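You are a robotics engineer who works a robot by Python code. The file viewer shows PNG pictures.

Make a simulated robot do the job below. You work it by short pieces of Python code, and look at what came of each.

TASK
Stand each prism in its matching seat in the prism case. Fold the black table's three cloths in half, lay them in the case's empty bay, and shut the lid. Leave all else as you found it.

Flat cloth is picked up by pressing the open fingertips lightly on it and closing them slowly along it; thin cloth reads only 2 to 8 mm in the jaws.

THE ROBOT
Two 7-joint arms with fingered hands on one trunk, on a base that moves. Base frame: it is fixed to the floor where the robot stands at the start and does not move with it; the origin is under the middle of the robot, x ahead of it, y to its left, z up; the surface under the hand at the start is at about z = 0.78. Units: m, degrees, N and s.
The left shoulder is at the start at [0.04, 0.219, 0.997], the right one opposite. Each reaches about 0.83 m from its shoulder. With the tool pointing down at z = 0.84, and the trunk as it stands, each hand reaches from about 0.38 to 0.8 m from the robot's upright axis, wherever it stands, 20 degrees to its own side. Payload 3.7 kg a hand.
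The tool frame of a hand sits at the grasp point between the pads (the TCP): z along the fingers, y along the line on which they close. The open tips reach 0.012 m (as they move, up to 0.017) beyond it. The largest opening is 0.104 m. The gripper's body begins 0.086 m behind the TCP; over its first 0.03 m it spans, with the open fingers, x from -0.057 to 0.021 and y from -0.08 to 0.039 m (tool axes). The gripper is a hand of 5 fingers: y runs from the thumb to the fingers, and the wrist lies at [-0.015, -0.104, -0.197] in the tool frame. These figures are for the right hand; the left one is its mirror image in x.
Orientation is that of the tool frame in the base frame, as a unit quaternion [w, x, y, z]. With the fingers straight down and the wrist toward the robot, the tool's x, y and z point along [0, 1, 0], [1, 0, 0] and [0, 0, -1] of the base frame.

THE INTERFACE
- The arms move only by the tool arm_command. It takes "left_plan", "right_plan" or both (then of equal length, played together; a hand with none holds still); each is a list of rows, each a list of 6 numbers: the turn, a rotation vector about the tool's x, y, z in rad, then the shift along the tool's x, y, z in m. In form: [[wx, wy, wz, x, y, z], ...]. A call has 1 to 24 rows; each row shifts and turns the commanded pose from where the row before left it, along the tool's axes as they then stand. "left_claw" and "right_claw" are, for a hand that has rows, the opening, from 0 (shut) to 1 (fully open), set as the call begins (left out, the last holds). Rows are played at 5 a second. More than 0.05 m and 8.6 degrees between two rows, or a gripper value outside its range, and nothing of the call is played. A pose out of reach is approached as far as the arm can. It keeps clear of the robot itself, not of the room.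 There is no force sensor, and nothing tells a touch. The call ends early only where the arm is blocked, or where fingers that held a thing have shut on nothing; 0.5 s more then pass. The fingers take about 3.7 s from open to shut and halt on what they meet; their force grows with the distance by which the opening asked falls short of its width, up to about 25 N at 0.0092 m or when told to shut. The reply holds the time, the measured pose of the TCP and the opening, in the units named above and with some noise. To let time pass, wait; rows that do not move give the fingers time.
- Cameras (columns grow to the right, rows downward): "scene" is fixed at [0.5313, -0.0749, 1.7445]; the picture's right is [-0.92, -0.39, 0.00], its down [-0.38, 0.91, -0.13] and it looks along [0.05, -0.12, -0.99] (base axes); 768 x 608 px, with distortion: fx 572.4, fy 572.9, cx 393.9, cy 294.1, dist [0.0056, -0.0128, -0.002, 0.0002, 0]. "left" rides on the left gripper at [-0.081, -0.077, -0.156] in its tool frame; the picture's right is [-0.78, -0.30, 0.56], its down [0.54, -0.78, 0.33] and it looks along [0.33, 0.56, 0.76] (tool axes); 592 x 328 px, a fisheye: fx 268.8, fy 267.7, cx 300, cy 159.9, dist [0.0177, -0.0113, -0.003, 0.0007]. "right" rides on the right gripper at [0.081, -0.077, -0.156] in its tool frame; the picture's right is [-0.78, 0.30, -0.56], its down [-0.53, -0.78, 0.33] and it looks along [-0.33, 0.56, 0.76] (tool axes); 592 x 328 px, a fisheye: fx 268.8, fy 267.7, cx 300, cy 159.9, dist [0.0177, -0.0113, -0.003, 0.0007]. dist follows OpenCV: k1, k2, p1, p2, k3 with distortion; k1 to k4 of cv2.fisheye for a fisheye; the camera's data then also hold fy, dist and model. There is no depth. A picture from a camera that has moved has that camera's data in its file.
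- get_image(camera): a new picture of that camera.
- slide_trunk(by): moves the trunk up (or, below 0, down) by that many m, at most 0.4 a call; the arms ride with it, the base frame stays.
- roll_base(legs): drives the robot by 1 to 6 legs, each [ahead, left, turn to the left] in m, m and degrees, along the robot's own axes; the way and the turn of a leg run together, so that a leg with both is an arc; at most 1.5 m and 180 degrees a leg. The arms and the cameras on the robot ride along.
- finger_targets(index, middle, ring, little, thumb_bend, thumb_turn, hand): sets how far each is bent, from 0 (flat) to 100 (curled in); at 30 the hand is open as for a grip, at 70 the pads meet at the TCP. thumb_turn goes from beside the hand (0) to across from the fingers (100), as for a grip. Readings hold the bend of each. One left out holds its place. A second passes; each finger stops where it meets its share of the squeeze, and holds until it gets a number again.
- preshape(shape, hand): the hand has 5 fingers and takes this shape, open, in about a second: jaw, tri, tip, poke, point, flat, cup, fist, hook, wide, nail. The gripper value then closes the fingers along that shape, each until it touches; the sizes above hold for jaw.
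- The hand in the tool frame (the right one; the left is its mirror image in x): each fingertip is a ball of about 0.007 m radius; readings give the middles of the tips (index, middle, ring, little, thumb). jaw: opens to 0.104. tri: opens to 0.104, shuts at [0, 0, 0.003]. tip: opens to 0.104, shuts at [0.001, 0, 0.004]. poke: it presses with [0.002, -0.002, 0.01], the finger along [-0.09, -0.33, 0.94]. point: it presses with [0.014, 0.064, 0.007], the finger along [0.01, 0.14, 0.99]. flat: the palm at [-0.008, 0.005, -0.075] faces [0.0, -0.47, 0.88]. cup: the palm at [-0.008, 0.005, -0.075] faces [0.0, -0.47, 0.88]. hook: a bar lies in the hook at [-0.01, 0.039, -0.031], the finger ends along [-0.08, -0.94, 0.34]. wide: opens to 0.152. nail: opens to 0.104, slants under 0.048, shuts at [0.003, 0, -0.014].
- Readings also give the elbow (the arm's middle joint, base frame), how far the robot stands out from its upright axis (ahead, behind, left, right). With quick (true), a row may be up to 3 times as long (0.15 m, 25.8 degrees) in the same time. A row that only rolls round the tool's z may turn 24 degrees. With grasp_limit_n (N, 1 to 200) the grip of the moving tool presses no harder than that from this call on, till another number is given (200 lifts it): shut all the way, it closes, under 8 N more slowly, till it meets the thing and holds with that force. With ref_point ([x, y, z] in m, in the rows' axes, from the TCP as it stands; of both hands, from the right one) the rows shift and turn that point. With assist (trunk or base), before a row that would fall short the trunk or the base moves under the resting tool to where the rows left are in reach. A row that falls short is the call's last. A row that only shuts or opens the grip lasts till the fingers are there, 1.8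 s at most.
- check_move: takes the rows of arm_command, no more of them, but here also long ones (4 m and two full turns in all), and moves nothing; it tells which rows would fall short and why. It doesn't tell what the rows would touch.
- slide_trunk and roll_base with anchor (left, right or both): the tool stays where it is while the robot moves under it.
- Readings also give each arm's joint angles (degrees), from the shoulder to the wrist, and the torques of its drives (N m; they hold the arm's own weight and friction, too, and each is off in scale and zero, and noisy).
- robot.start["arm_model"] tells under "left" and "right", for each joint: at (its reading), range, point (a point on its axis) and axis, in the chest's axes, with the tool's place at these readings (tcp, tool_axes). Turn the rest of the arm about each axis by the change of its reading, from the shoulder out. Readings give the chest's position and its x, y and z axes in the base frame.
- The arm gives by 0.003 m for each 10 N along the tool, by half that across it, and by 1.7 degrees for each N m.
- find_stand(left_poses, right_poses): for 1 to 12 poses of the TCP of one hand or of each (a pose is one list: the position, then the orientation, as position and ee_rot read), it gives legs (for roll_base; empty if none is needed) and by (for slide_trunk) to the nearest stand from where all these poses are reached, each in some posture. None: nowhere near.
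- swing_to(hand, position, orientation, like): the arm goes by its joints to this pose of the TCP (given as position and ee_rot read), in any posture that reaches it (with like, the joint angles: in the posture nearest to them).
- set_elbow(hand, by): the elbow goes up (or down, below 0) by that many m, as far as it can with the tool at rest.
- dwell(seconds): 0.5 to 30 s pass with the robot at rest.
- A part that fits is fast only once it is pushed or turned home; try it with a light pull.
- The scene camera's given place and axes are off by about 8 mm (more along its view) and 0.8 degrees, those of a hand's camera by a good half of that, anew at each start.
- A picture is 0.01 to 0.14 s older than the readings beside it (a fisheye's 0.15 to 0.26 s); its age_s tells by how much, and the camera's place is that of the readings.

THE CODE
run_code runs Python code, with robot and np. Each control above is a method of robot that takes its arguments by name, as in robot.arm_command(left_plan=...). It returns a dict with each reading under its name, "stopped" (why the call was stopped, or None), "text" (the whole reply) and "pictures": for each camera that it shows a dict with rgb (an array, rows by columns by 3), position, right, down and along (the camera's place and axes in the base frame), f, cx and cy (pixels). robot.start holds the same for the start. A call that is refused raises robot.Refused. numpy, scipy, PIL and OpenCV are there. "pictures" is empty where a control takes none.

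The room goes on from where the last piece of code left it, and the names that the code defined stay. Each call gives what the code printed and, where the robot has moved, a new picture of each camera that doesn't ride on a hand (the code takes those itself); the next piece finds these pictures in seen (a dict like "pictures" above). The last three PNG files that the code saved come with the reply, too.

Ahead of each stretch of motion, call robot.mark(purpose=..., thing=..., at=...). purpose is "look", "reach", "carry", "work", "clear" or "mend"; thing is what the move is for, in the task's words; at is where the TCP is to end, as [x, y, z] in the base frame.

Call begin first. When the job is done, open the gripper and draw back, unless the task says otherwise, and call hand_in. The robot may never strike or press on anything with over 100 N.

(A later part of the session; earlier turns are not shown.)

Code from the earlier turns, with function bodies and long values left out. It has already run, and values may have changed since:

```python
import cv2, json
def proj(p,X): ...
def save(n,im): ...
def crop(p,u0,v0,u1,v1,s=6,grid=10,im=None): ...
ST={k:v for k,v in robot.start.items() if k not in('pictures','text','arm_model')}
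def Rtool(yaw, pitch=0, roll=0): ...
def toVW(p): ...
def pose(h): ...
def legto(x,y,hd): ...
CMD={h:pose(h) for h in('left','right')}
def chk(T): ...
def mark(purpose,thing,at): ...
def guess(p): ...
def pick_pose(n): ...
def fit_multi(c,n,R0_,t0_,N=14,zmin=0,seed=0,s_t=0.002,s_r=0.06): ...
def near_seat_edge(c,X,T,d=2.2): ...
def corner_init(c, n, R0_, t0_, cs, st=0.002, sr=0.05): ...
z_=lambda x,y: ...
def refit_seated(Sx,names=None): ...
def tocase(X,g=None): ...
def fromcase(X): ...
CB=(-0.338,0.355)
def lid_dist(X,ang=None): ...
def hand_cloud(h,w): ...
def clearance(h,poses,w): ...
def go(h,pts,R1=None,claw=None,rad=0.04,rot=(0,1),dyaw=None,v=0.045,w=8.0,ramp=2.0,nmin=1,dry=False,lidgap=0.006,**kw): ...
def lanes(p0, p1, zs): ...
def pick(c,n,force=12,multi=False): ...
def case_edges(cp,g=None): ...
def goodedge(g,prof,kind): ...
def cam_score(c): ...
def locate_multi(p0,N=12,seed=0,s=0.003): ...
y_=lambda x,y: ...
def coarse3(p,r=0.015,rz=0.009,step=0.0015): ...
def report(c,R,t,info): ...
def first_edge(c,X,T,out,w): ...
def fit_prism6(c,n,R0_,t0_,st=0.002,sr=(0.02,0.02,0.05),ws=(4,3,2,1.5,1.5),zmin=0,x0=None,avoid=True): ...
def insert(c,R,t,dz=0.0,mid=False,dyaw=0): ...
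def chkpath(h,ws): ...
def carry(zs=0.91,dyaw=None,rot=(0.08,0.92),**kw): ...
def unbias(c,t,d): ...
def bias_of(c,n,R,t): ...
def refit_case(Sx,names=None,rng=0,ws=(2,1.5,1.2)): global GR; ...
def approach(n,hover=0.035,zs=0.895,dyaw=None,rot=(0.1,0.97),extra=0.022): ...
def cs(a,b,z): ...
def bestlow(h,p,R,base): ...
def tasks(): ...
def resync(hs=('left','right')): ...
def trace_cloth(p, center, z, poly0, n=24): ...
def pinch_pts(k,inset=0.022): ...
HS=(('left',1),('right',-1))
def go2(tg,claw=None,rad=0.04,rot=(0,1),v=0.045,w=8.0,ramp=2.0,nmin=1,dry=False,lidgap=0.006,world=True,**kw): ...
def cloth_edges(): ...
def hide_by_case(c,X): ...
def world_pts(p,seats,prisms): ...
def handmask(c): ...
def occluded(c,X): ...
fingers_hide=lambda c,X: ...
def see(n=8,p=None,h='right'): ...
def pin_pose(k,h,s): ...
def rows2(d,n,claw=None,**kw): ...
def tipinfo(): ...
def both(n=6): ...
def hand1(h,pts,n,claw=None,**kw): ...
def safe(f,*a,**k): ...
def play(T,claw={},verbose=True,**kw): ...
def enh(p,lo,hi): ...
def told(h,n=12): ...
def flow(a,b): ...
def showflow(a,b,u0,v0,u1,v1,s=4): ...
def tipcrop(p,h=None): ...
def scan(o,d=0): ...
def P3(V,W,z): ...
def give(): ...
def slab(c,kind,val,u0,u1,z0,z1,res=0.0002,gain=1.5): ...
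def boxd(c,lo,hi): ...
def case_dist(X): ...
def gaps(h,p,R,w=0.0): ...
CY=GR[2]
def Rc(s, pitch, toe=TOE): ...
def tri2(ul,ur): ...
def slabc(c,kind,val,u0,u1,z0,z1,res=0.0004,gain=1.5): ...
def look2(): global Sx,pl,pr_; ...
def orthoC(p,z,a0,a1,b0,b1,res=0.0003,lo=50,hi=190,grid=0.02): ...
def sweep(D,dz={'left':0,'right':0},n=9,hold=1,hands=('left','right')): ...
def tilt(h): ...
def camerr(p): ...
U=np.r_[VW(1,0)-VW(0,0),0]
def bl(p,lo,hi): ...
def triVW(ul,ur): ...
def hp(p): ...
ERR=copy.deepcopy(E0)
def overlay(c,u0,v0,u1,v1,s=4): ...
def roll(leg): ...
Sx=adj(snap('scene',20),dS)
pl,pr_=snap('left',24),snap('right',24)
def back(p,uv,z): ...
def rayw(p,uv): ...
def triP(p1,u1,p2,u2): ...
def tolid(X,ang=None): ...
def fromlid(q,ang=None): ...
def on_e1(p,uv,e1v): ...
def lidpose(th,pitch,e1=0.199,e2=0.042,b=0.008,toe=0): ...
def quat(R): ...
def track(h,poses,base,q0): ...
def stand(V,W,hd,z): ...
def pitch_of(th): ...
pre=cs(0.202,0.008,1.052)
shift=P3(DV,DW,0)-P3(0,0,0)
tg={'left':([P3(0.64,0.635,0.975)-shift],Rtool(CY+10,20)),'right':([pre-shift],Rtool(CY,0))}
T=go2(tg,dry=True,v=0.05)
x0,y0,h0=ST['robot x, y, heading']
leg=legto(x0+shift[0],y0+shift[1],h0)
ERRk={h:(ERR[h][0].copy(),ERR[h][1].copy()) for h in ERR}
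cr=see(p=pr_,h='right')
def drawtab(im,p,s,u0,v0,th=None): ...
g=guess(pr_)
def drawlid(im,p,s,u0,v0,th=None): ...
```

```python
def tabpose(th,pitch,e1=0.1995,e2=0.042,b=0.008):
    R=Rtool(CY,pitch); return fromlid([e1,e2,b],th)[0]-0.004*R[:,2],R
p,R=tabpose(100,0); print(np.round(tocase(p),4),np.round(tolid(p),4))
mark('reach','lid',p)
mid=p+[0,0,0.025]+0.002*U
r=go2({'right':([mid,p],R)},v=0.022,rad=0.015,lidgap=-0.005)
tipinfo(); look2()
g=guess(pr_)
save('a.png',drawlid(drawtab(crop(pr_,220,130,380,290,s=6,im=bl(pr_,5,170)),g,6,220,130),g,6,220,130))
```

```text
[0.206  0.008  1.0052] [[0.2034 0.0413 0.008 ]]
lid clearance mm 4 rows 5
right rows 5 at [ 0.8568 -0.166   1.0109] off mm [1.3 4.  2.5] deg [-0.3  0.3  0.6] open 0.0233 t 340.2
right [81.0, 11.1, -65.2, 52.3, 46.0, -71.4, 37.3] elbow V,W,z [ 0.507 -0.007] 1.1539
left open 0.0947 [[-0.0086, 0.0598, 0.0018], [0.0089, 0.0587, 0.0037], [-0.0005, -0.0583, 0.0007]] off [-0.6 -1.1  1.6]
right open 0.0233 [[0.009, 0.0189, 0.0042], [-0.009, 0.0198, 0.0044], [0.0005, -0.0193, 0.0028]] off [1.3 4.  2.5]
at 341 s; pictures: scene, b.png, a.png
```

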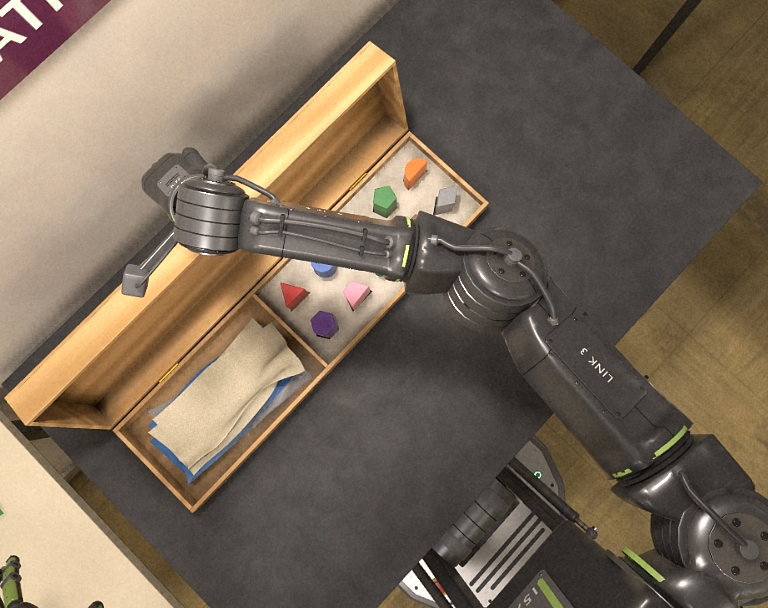

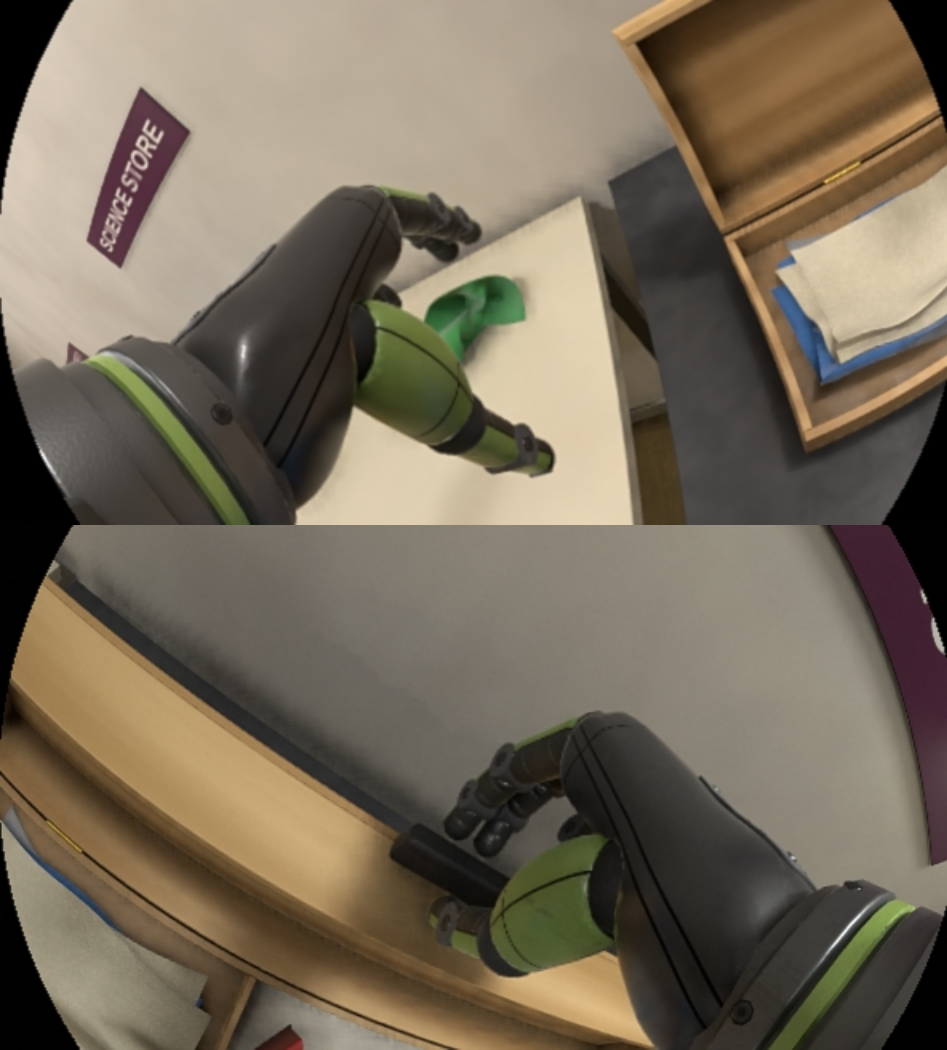

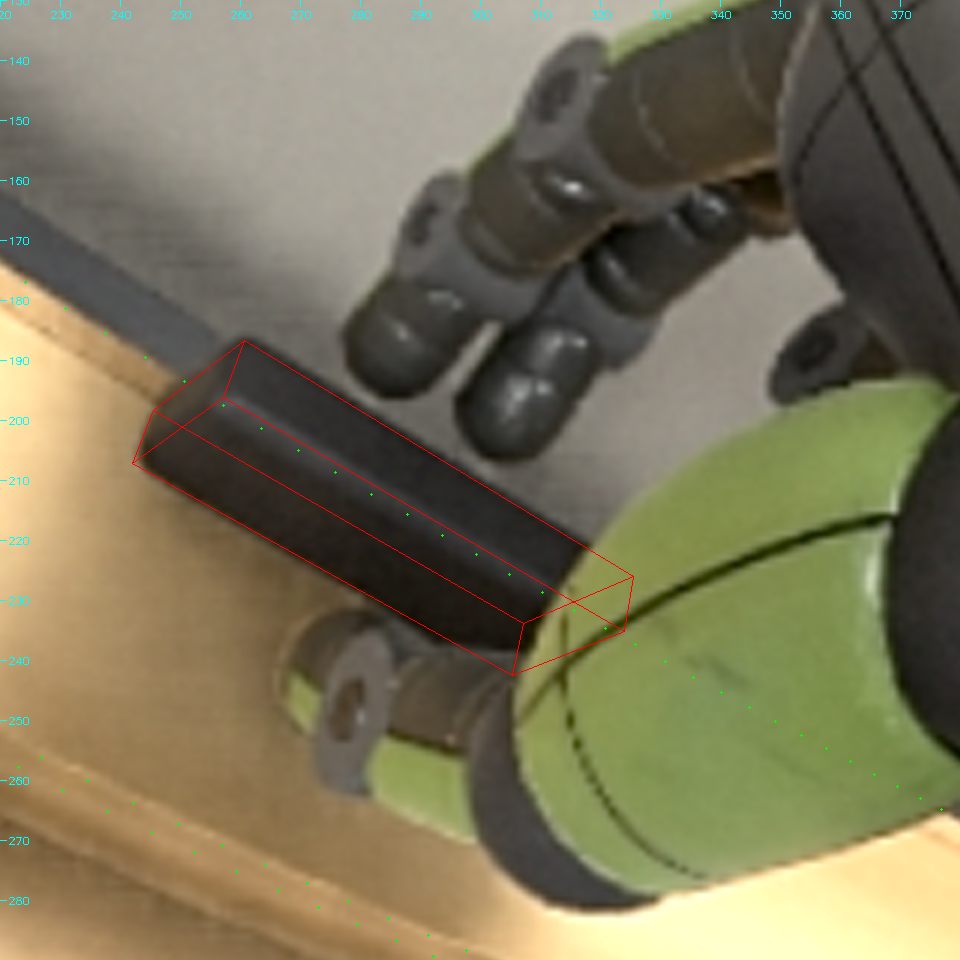

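```python
mark('reach','lid',p)
T={'right':[(CMD['right'][0]-np.array([0,0,0.0012]),CMD['right'][1])]+[(CMD['right'][0]-np.array([0,0,0.0012]),CMD['right'][1])]*2}
r=play(T,{'right':0.0},grasp_limit_n=10)
tipinfo(); look2()
g=guess(pr_)
save('a.png',drawlid(drawtab(crop(pr_,220,130,380,290,s=6,im=bl(pr_,5,170)),g,6,220,130),g,6,220,130))
def pitch_of(th): return float(np.interp(th,[0,8,16,28,45,60,80,100],[62,62,61,55,42,30,14,0]))
def arc(ths,e1f,E):
    out=[]
    for t in ths:
        p,R=tabpose(t,pitch_of(t),e1=e1f(t)); et,eR=E(t); out.append((p-et,eR.T@R))
    return out
E0=(ERR['right'][0].copy(),ERR['right'][1].copy())
def Eof(t):
    f=np.clip((100-t)/80,0,1); return E0[0]+f*np.array([0,0,-0.002])+np.array([0,0,0.0009])*(1-f),E0[1]
e1f=lambda t: np.interp(t,[0,100],[0.1988,0.1992])
sp=np.r_[0.25,0.6,0.9,np.ones(12),0.85,0.6,0.3]; ths=100-np.cumsum(sp)/sp.sum()*85
TA={'right':arc(ths,e1f,Eof)}; print(np.round(ths,1)); print(chk(TA))
TF={'right':arc(np.r_[ths,11,7,3,0],e1f,Eof)}; print(chk(TF))
print(np.round((arc([100],e1f,Eof)[0][0]-CMD['right'][0])*1e3,1))
x0,y0,h0=ST['robot x, y, heading']
o=track('right',TF['right'],(x0,y0,h0,ST['chest position'][2]),np.array(ST['right_joint angles']))
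for x in o[::3]: print(np.round(x[0]),round(x[1]),np.round(x[2],2))
```

```text
right rows 3 at [ 0.8566 -0.1663  1.0091] off mm [1.1 3.7 1.9] deg [-0.2  0.3  0.6] open 0.0063 t 342.0
left open 0.0947 [[-0.0086, 0.0598, 0.0018], [0.0089, 0.0587, 0.0037], [-0.0005, -0.0583, 0.0007]] off [-0.3 -1.3  1.3]
right open 0.0063 [[0.0085, 0.0112, 0.005], [-0.0084, 0.0108, 0.0039], [0.0004, -0.012, 0.0025]] off [1.1 3.7 1.9]
[98.6 95.3 90.4 84.9 79.4 74.  68.5 63.  57.5 52.  46.5 41.  35.6 30.1 24.6 19.9 16.6 15. ]
every row is in reach
every row is in reach
[-0.  0.  0.]
[ 80.  12. -66.  54.  45. -70.  39.] 35 [ 0.35 -0.27 -0.04]
[ 74.  23. -65.  82.  34. -76.  53.] 39 [ 0.33 -0.32 -0.08]
[ 64.  30. -65. 107.  16. -80.  65.] 35 [ 0.3  -0.36 -0.11]
[ 53.  35. -70. 122.  -8. -82.  74.] 22 [ 0.26 -0.38 -0.16]
[ 43.  37. -80. 126. -38. -83.  85.] 18 [ 0.22 -0.4  -0.19]
[ 36.  37. -90. 120. -61. -86.  97.] 24 [ 0.2  -0.39 -0.21]
[ 34.  36. -94. 114. -68. -88. 102.] 27 [ 0.19 -0.39 -0.22]
[ 32.  34. -97. 108. -71. -90. 108.] 25 [ 0.18 -0.38 -0.23]
at 343 s; pictures: scene, b.png, a.png
```

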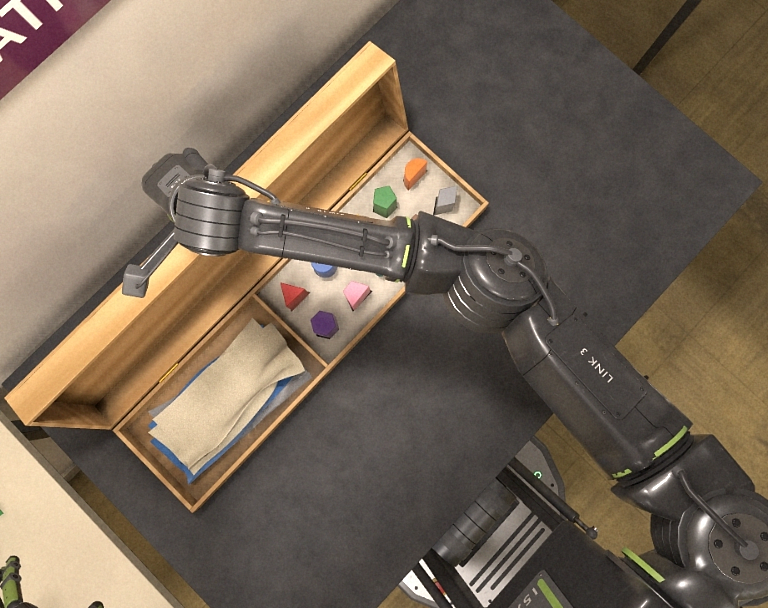

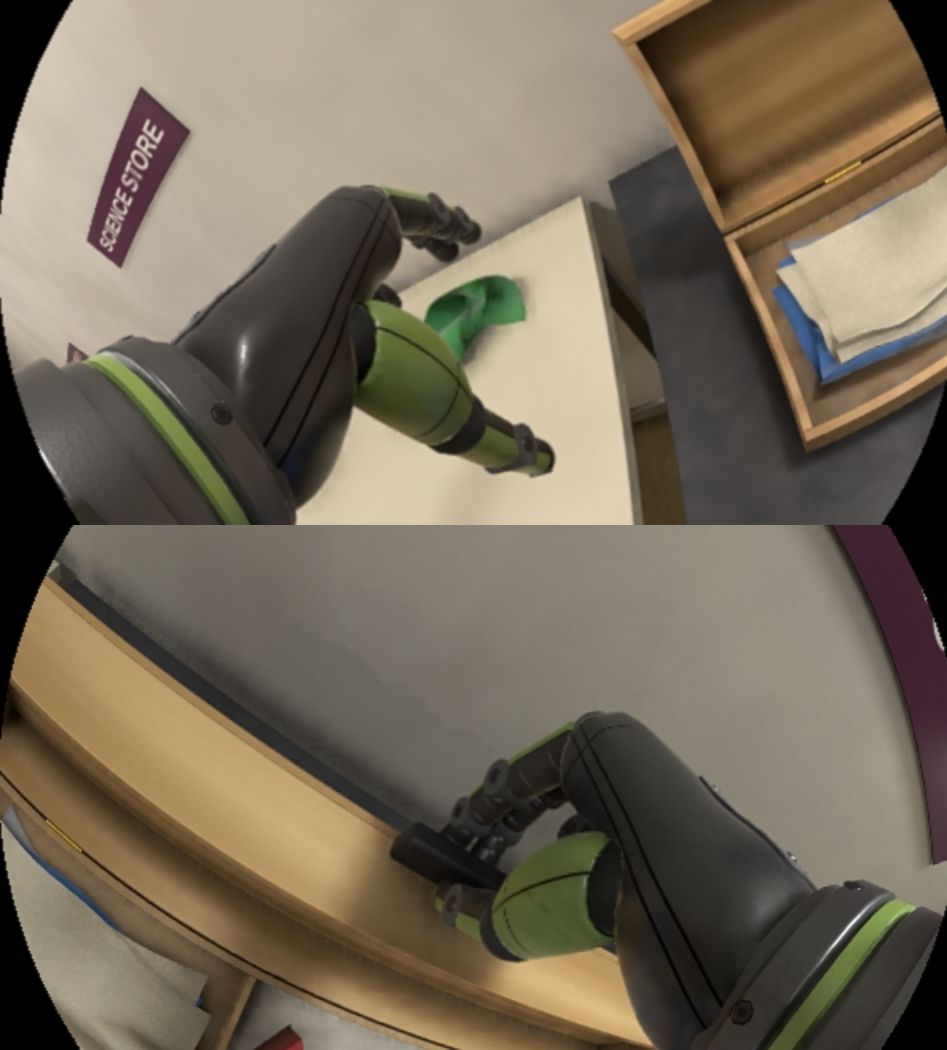

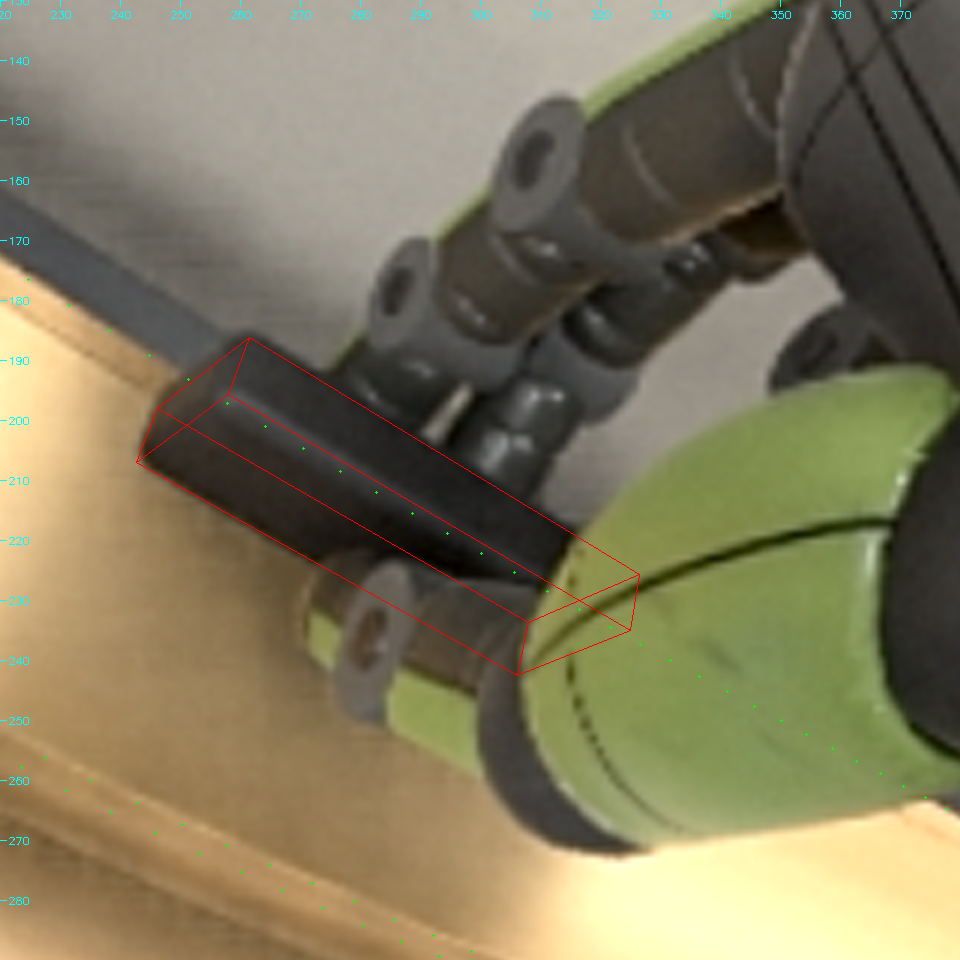

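```python
sp=np.r_[0.25,0.6,0.9,np.ones(11),0.8,0.4]; ths=100-np.cumsum(sp)/sp.sum()*75
TA={'right':arc(ths,e1f,Eof)}
mark('work','lid',tabpose(0,62)[0])
r=play(TA)
tipinfo(); print(ST['right_joint angles'],np.round(toVW(ST['right_elbow']),3),ST['right_elbow'][2]); look2()
g=guess(pr_)
save('a.png',drawlid(drawtab(crop(pr_,220,130,380,290,s=6,im=bl(pr_,5,170)),g,6,220,130,25),g,6,220,130,25))
save('c.png',drawlid(drawtab(crop(pr_,0,0,592,328,s=2,im=bl(pr_,5,170)),g,2,0,0,25),g,2,0,0,25))
```

```text
right rows 16 at [ 0.6314 -0.0768  0.9424] off mm [0.1 2.5 1. ] deg [-0.1 -0.   0.2] open 0.0055 t 346.7
left open 0.0947 [[-0.0086, 0.0598, 0.0018], [0.0089, 0.0587, 0.0037], [-0.0005, -0.0583, 0.0007]] off [-0.3 -1.5  1.5]
right open 0.0055 [[0.0092, 0.0108, 0.0044], [-0.0086, 0.0103, 0.0029], [0.0, -0.0127, 0.0026]] off [0.1 2.5 1. ]
[43.2, 37.3, -93.5, 123.2, -53.5, -89.2, 95.2] [ 0.375 -0.142] 1.001
at 348 s; pictures: scene, b.png, a.png, c.png
```

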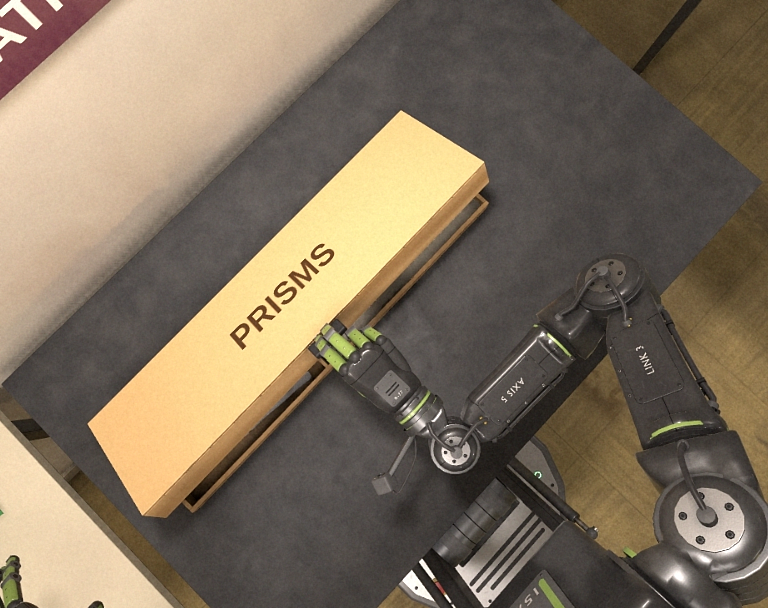

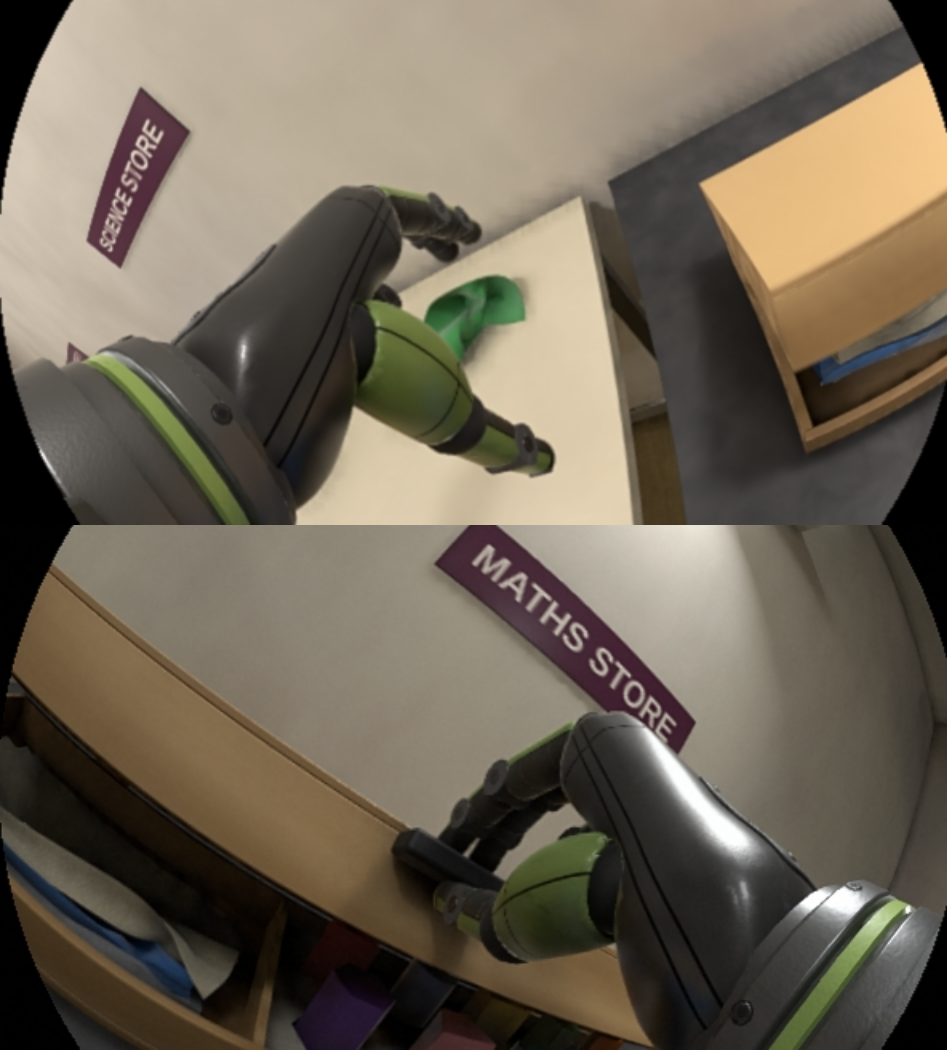

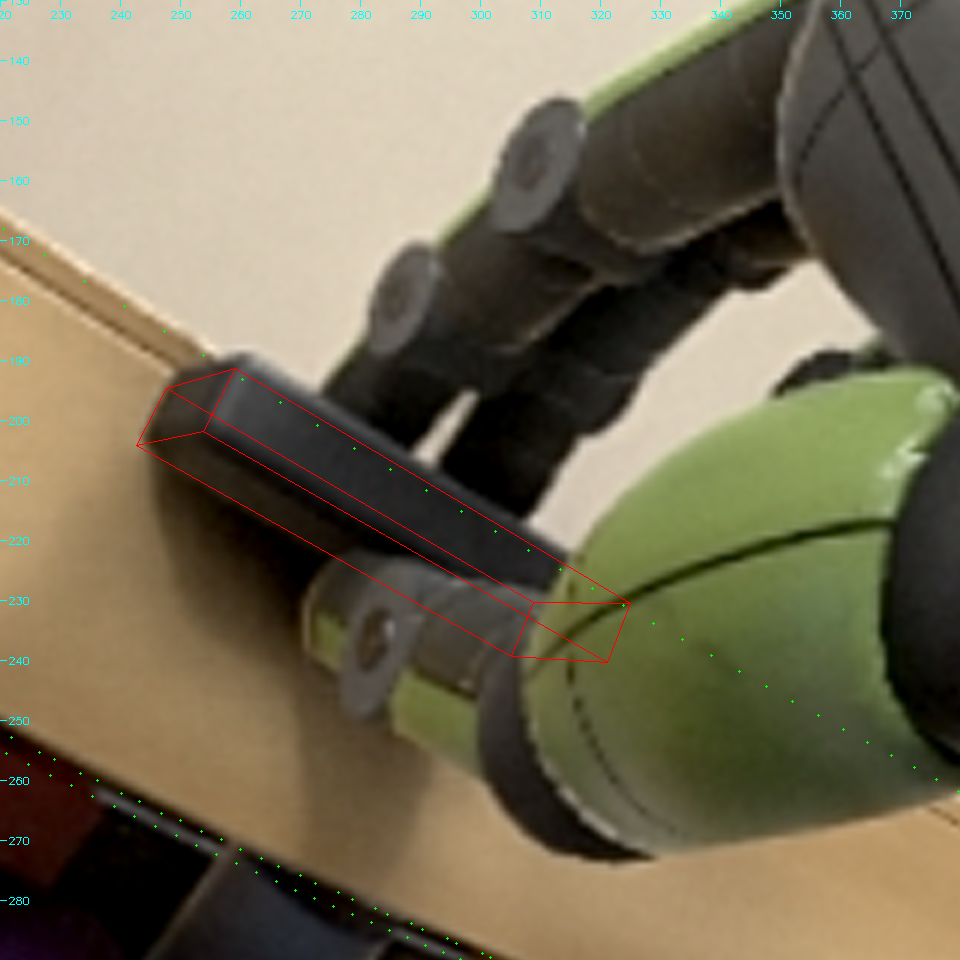

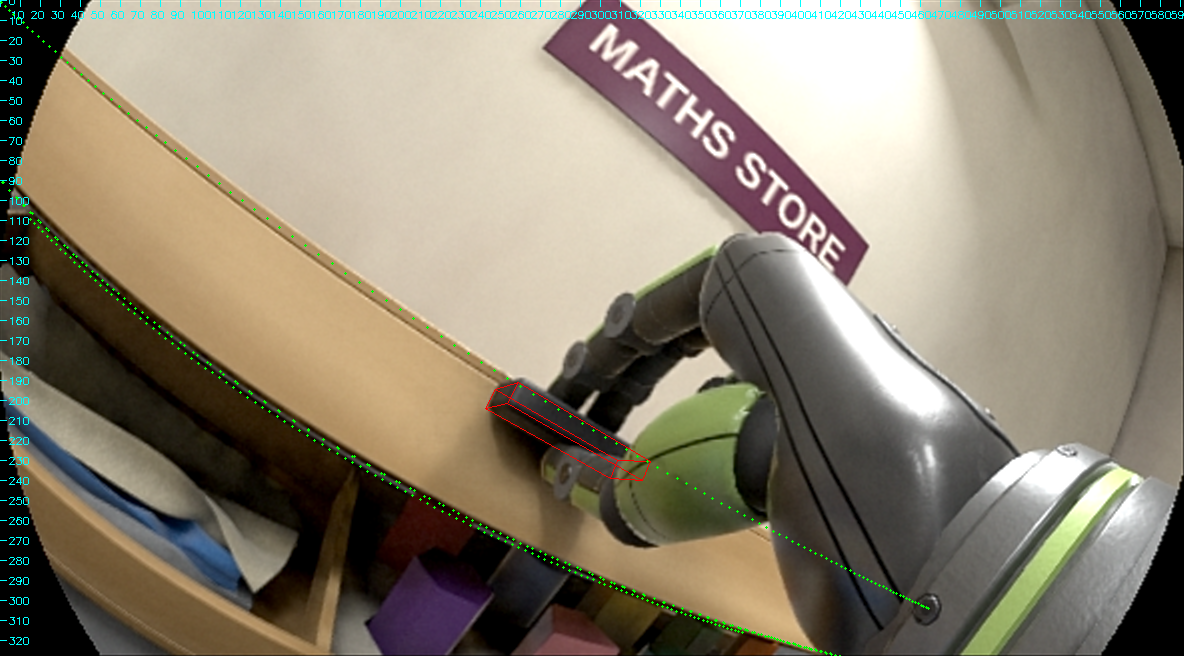

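```python
def lidwire(im,p,s,u0,v0,th,col=(0,255,0)):
    C=np.array([[e1,e2,b] for e1 in(0,0.185) for e2 in(0,0.052) for b in CB]); uv=(proj(p,fromlid(C,th))-[u0,v0])*s
    for u,v in uv: cv2.drawMarker(im,(int(round(u)),int(round(v))),col,cv2.MARKER_CROSS,9,1)
    return im
ims=[lidwire(lidwire(crop(Sx,u,v,u+60,v+70,s=8),Sx,8,u,v,25),Sx,8,u,v,27,(255,0,0)) for u,v in((450,145),(125,470))]
save('a.png',np.hstack(ims))
cl=guess(pl)
save('c.png',lidwire(lidwire(crop(pl,420,90,592,300,s=4),cl,4,420,90,25),cl,4,420,90,27,(255,0,0)))
p,R=tabpose(0,62); hc=hand_cloud('right',0.008); X=hc[:,:3]@R.T+p; print('lowest',(X[:,2]-hc[:,3]).min(),gaps('right',p,R,0.008))
```

```text
lowest 0.7985372344626357 {'front': 31, 'back': 185, 'left': 303, 'div': 44, 'prisms': 37, 'lid': 192}
at 348 s; pictures: a.png, c.png
```

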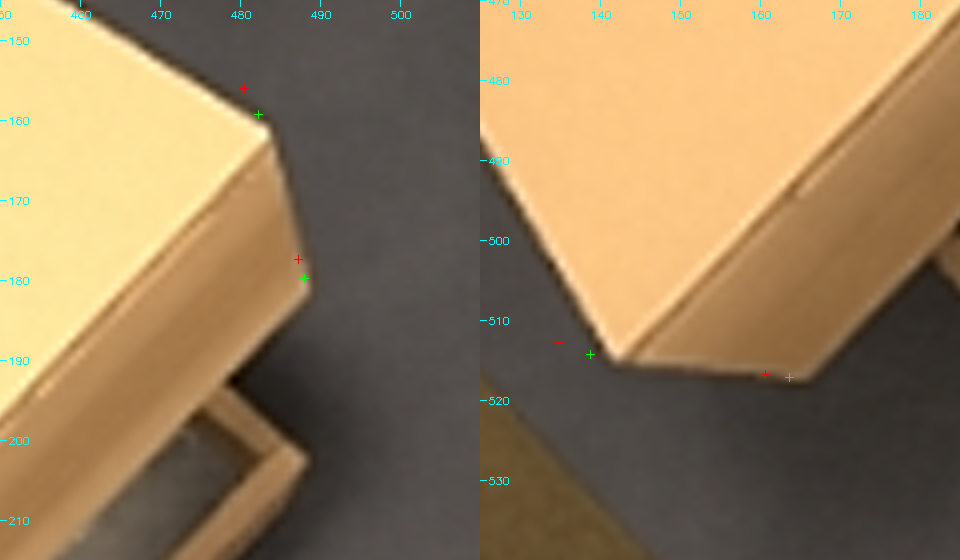

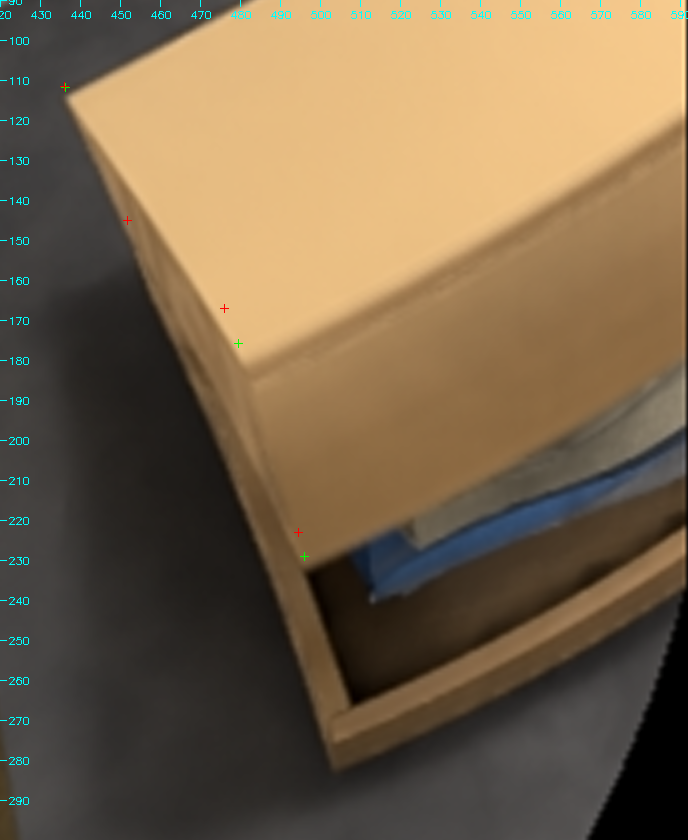

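```python
ths=np.array([23.6,20.2,15.8,11.4,7.4,4.2,2.0,0.6])
TA={'right':arc(ths,lambda t:np.interp(t,[0,25],[0.1992,0.1989]),Eof)}; print(chk(TA))
mark('work','lid',tabpose(0,62)[0])
tq0=np.array(ST['right_joint torques'])
r=play(TA)
tipinfo(); print(ST['right_joint angles'],tq0,ST['right_joint torques']); look2()
cl=guess(pl)
save('c.png',lidwire(crop(pl,420,120,592,328,s=4),cl,4,420,120,0))
save('a.png',crop(pr_,0,60,400,328,s=3,im=bl(pr_,5,170)))
```

```text
every row is in reach
right rows 8 at [ 0.5977 -0.0633  0.8665] off mm [0.1 2.3 3.3] deg [-0.1 -0.6  0.6] open 0.0065 t 351.4
left open 0.0947 [[-0.0086, 0.0598, 0.0018], [0.0089, 0.0587, 0.0037], [-0.0005, -0.0583, 0.0007]] off [-0.5 -1.2  1.5]
right open 0.0065 [[0.0083, 0.011, 0.0052], [-0.0081, 0.0112, 0.004], [0.0, -0.0142, 0.0033]] off [0.1 2.3 3.3]
[35.0, 34.0, -101.4, 109.2, -70.3, -93.2, 108.0] [ 9.86  1.49  4.72  3.58 -1.65 -0.28 -0.01] [6.43, 2.39, 2.22, 2.42, 0.09, -0.29, -0.13]
at 352 s; pictures: scene, b.png, c.png, a.png
```

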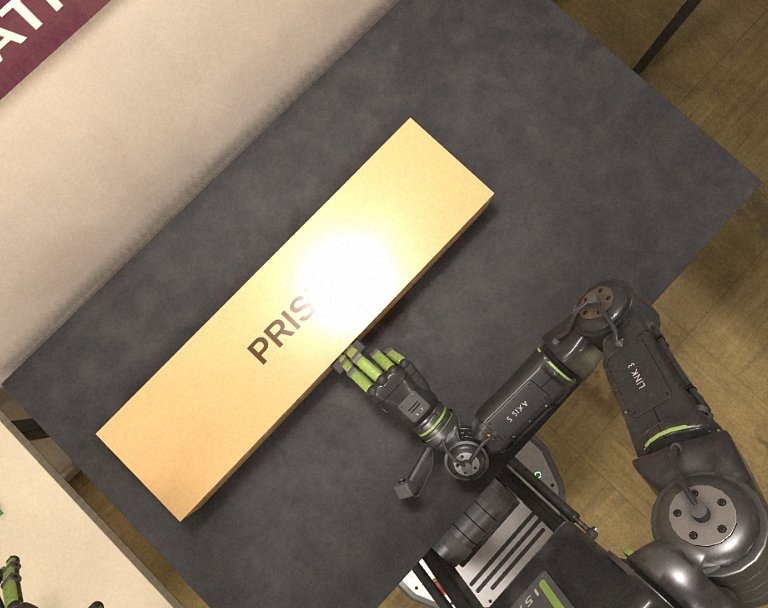

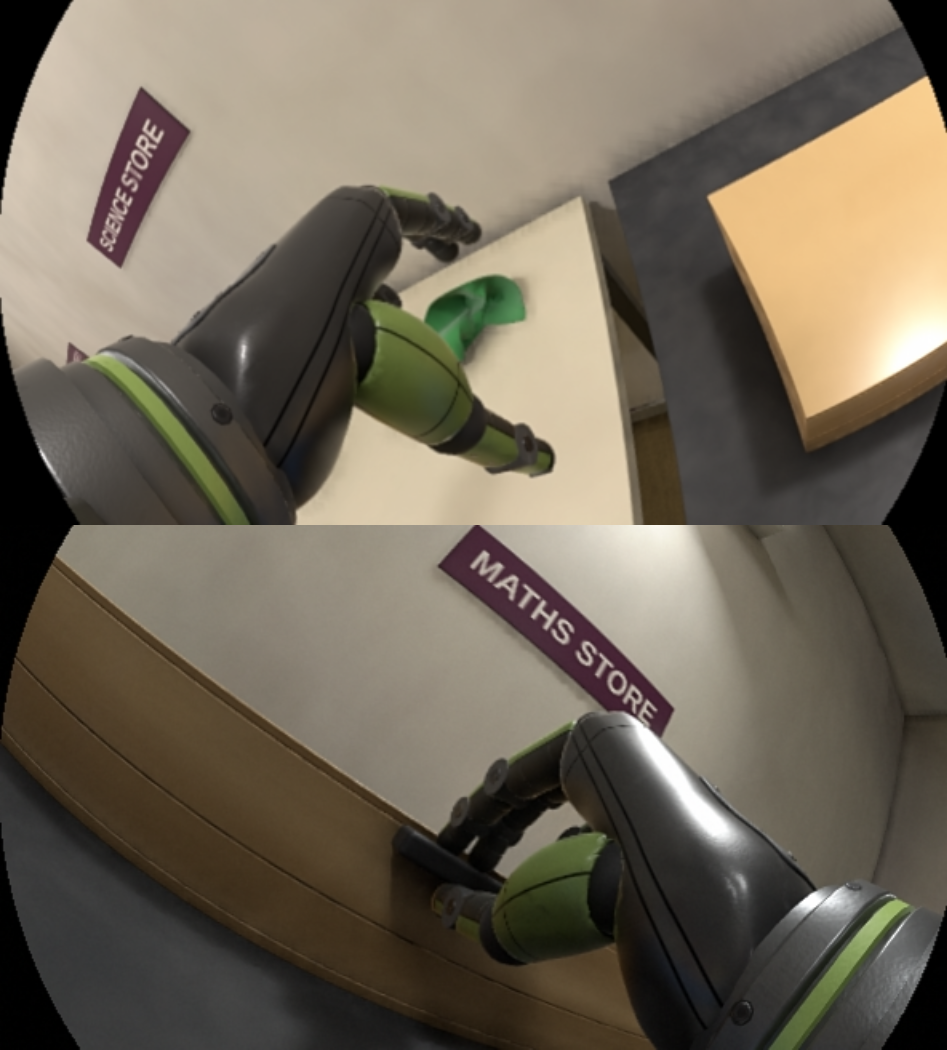

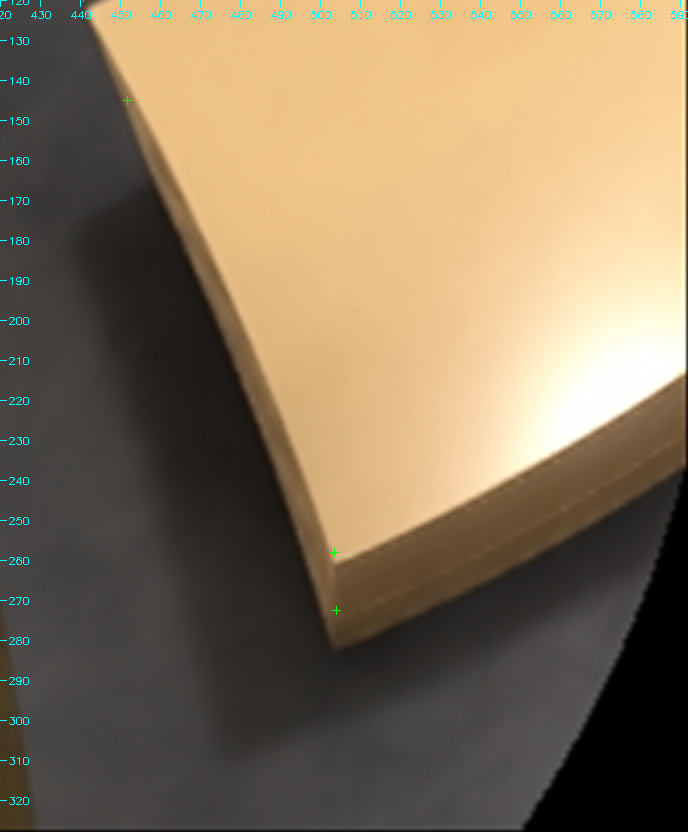

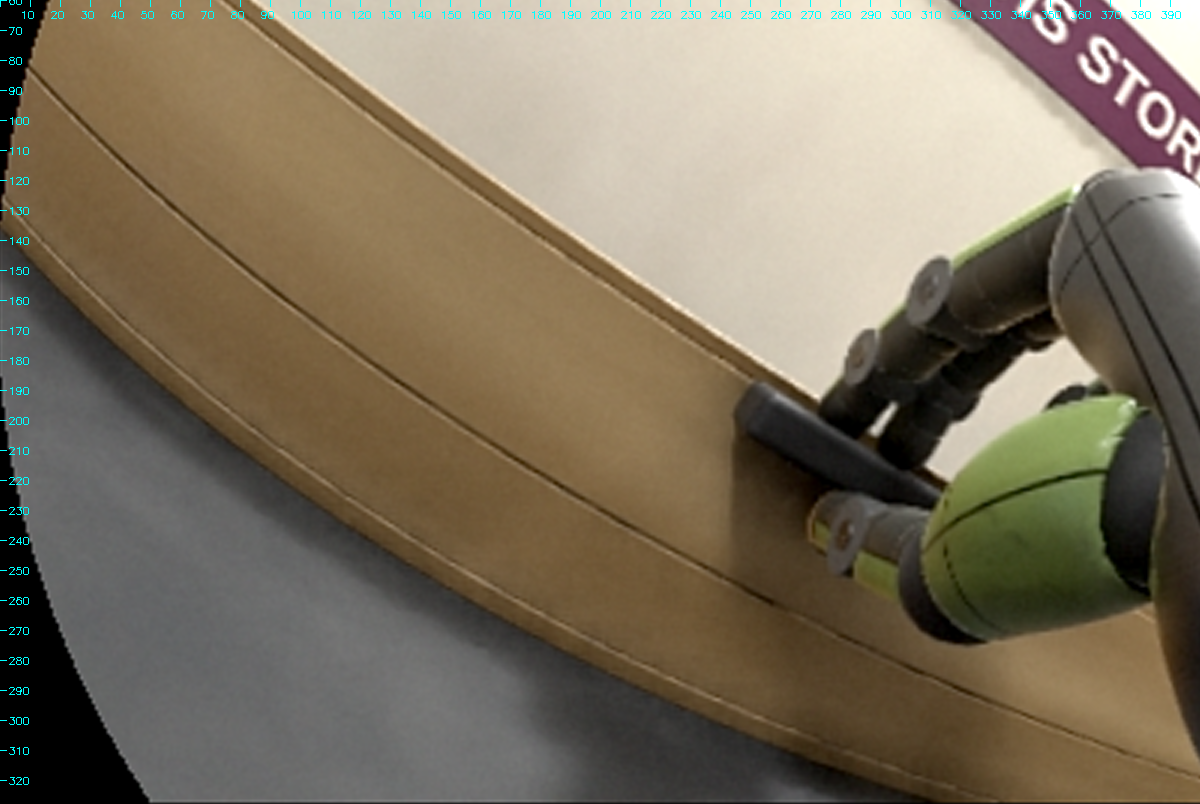

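```python
ERR['right']=Eof(0)
p0=CMD['right'][0]+ERR['right'][0]; c0=tocase(p0); print(np.round(c0,4))
end=cs(-0.125,0.055,0.98)
tg={'right':([cs(c0[0]-0.036,0.010,c0[2]+0.003),cs(-0.118,0.03,0.92),end],Rtool(CY,20))}
T=go2(tg,dry=True,v=0.035,rad=0.02,rot=(0.2,1),w=7)
T['right']=[CMD['right']]*2+T['right']; print(chk(T))
for i,(p,R) in enumerate(T['right']):
    w=min(0.104,0.008+0.028*0.2*(i+1)); hc=hand_cloud('right',w); X=hc[:,:3]@R.T+p+ERR['right'][0]; q=tolid(X,0)
    o=np.maximum(np.array([0.185,0.038,-0.0215])-q,q-np.array([0.207,0.046,0.037])); dt=np.linalg.norm(np.maximum(o,0),axis=1)-hc[:,3]
    print(i,'tab',round(dt.min()*1e3),'lid',round((lid_dist(X,0)-hc[:,3]).min()*1e3),'low',round((X[:,2]-hc[:,3]).min(),3))
```

```text
[-0.0723  0.008   0.858 ]
lid clearance mm 197 rows 9
every row is in reach
every row is in reach
0 tab -2 lid 1 low 0.797
1 tab 0 lid 1 low 0.797
2 tab 6 lid 9 low 0.798
3 tab 21 lid 33 low 0.807
4 tab 40 lid 49 low 0.854
5 tab 52 lid 63 low 0.874
6 tab 67 lid 76 low 0.892
7 tab 83 lid 90 low 0.91
8 tab 103 lid 104 low 0.93
9 tab 119 lid 117 low 0.948
10 tab 126 lid 123 low 0.954
at 354 s; pictures: scene
```

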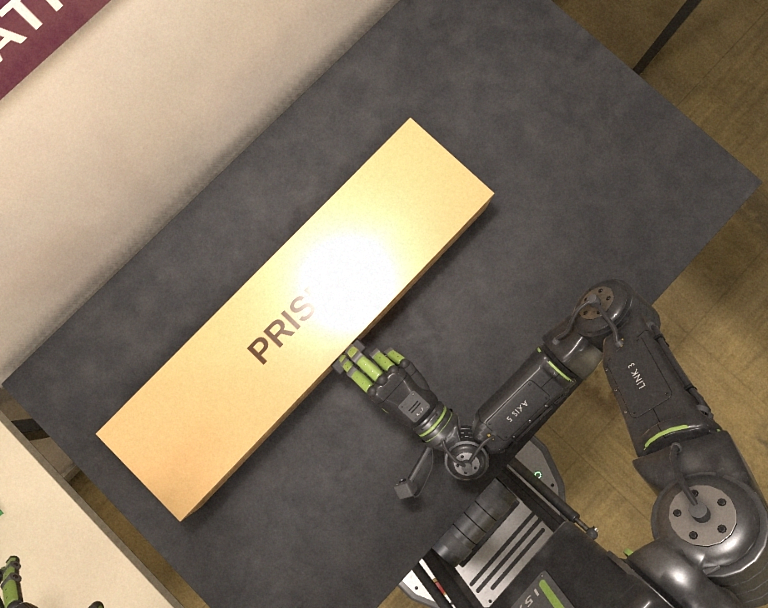

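```python
T=go2(tg,dry=True,v=0.024,rad=0.02,rot=(0.2,1),w=7)
T['right']=[CMD['right']]*2+T['right']
mark('clear','lid',end)
r=play(T,{'right':1.0})
tipinfo(); look2()
save('a.png',cv2.resize(Sx['rgb'],None,fx=1.5,fy=1.5))
cl=guess(pl)
save('c.png',lidwire(crop(pl,420,120,592,328,s=4),cl,4,420,120,0))
for nm,u,q in(('front right',(494,194),(0.185,0.052,CB[0])),('front left',(181,521),(0.185,0.052,CB[1])),('back right',(410.5,118),(0,0.052,CB[0])),('back left',(96,433),(0,0.052,CB[1]))):
    print(nm,u,np.round(proj(Sx,fromlid(q,0))[0],1))
```

```text
lid clearance mm 195 rows 10
every row is in reach
right rows 12 at [ 0.5655 -0.0004  0.9868] off mm [-0.8  1.9  1.6] deg [-0.1  0.2  0.6] open 0.0995 t 360.5
left open 0.0947 [[-0.0086, 0.0598, 0.0018], [0.0089, 0.0587, 0.0037], [-0.0005, -0.0583, 0.0007]] off [-0.9 -1.3  1.7]
right open 0.0995 [[0.0081, 0.0534, 0.0036], [-0.0085, 0.0593, 0.0045], [-0.0005, -0.0602, 0.0003]] off [-0.8  1.9  1.6]
front right (494, 194) [493.3 192.5]
front left (181, 521) [178.8 521. ]
back right (410.5, 118) [408.9 116.4]
back left (96, 433) [ 94.  432.9]
at 361 s; pictures: scene, b.png, a.png, c.png
```

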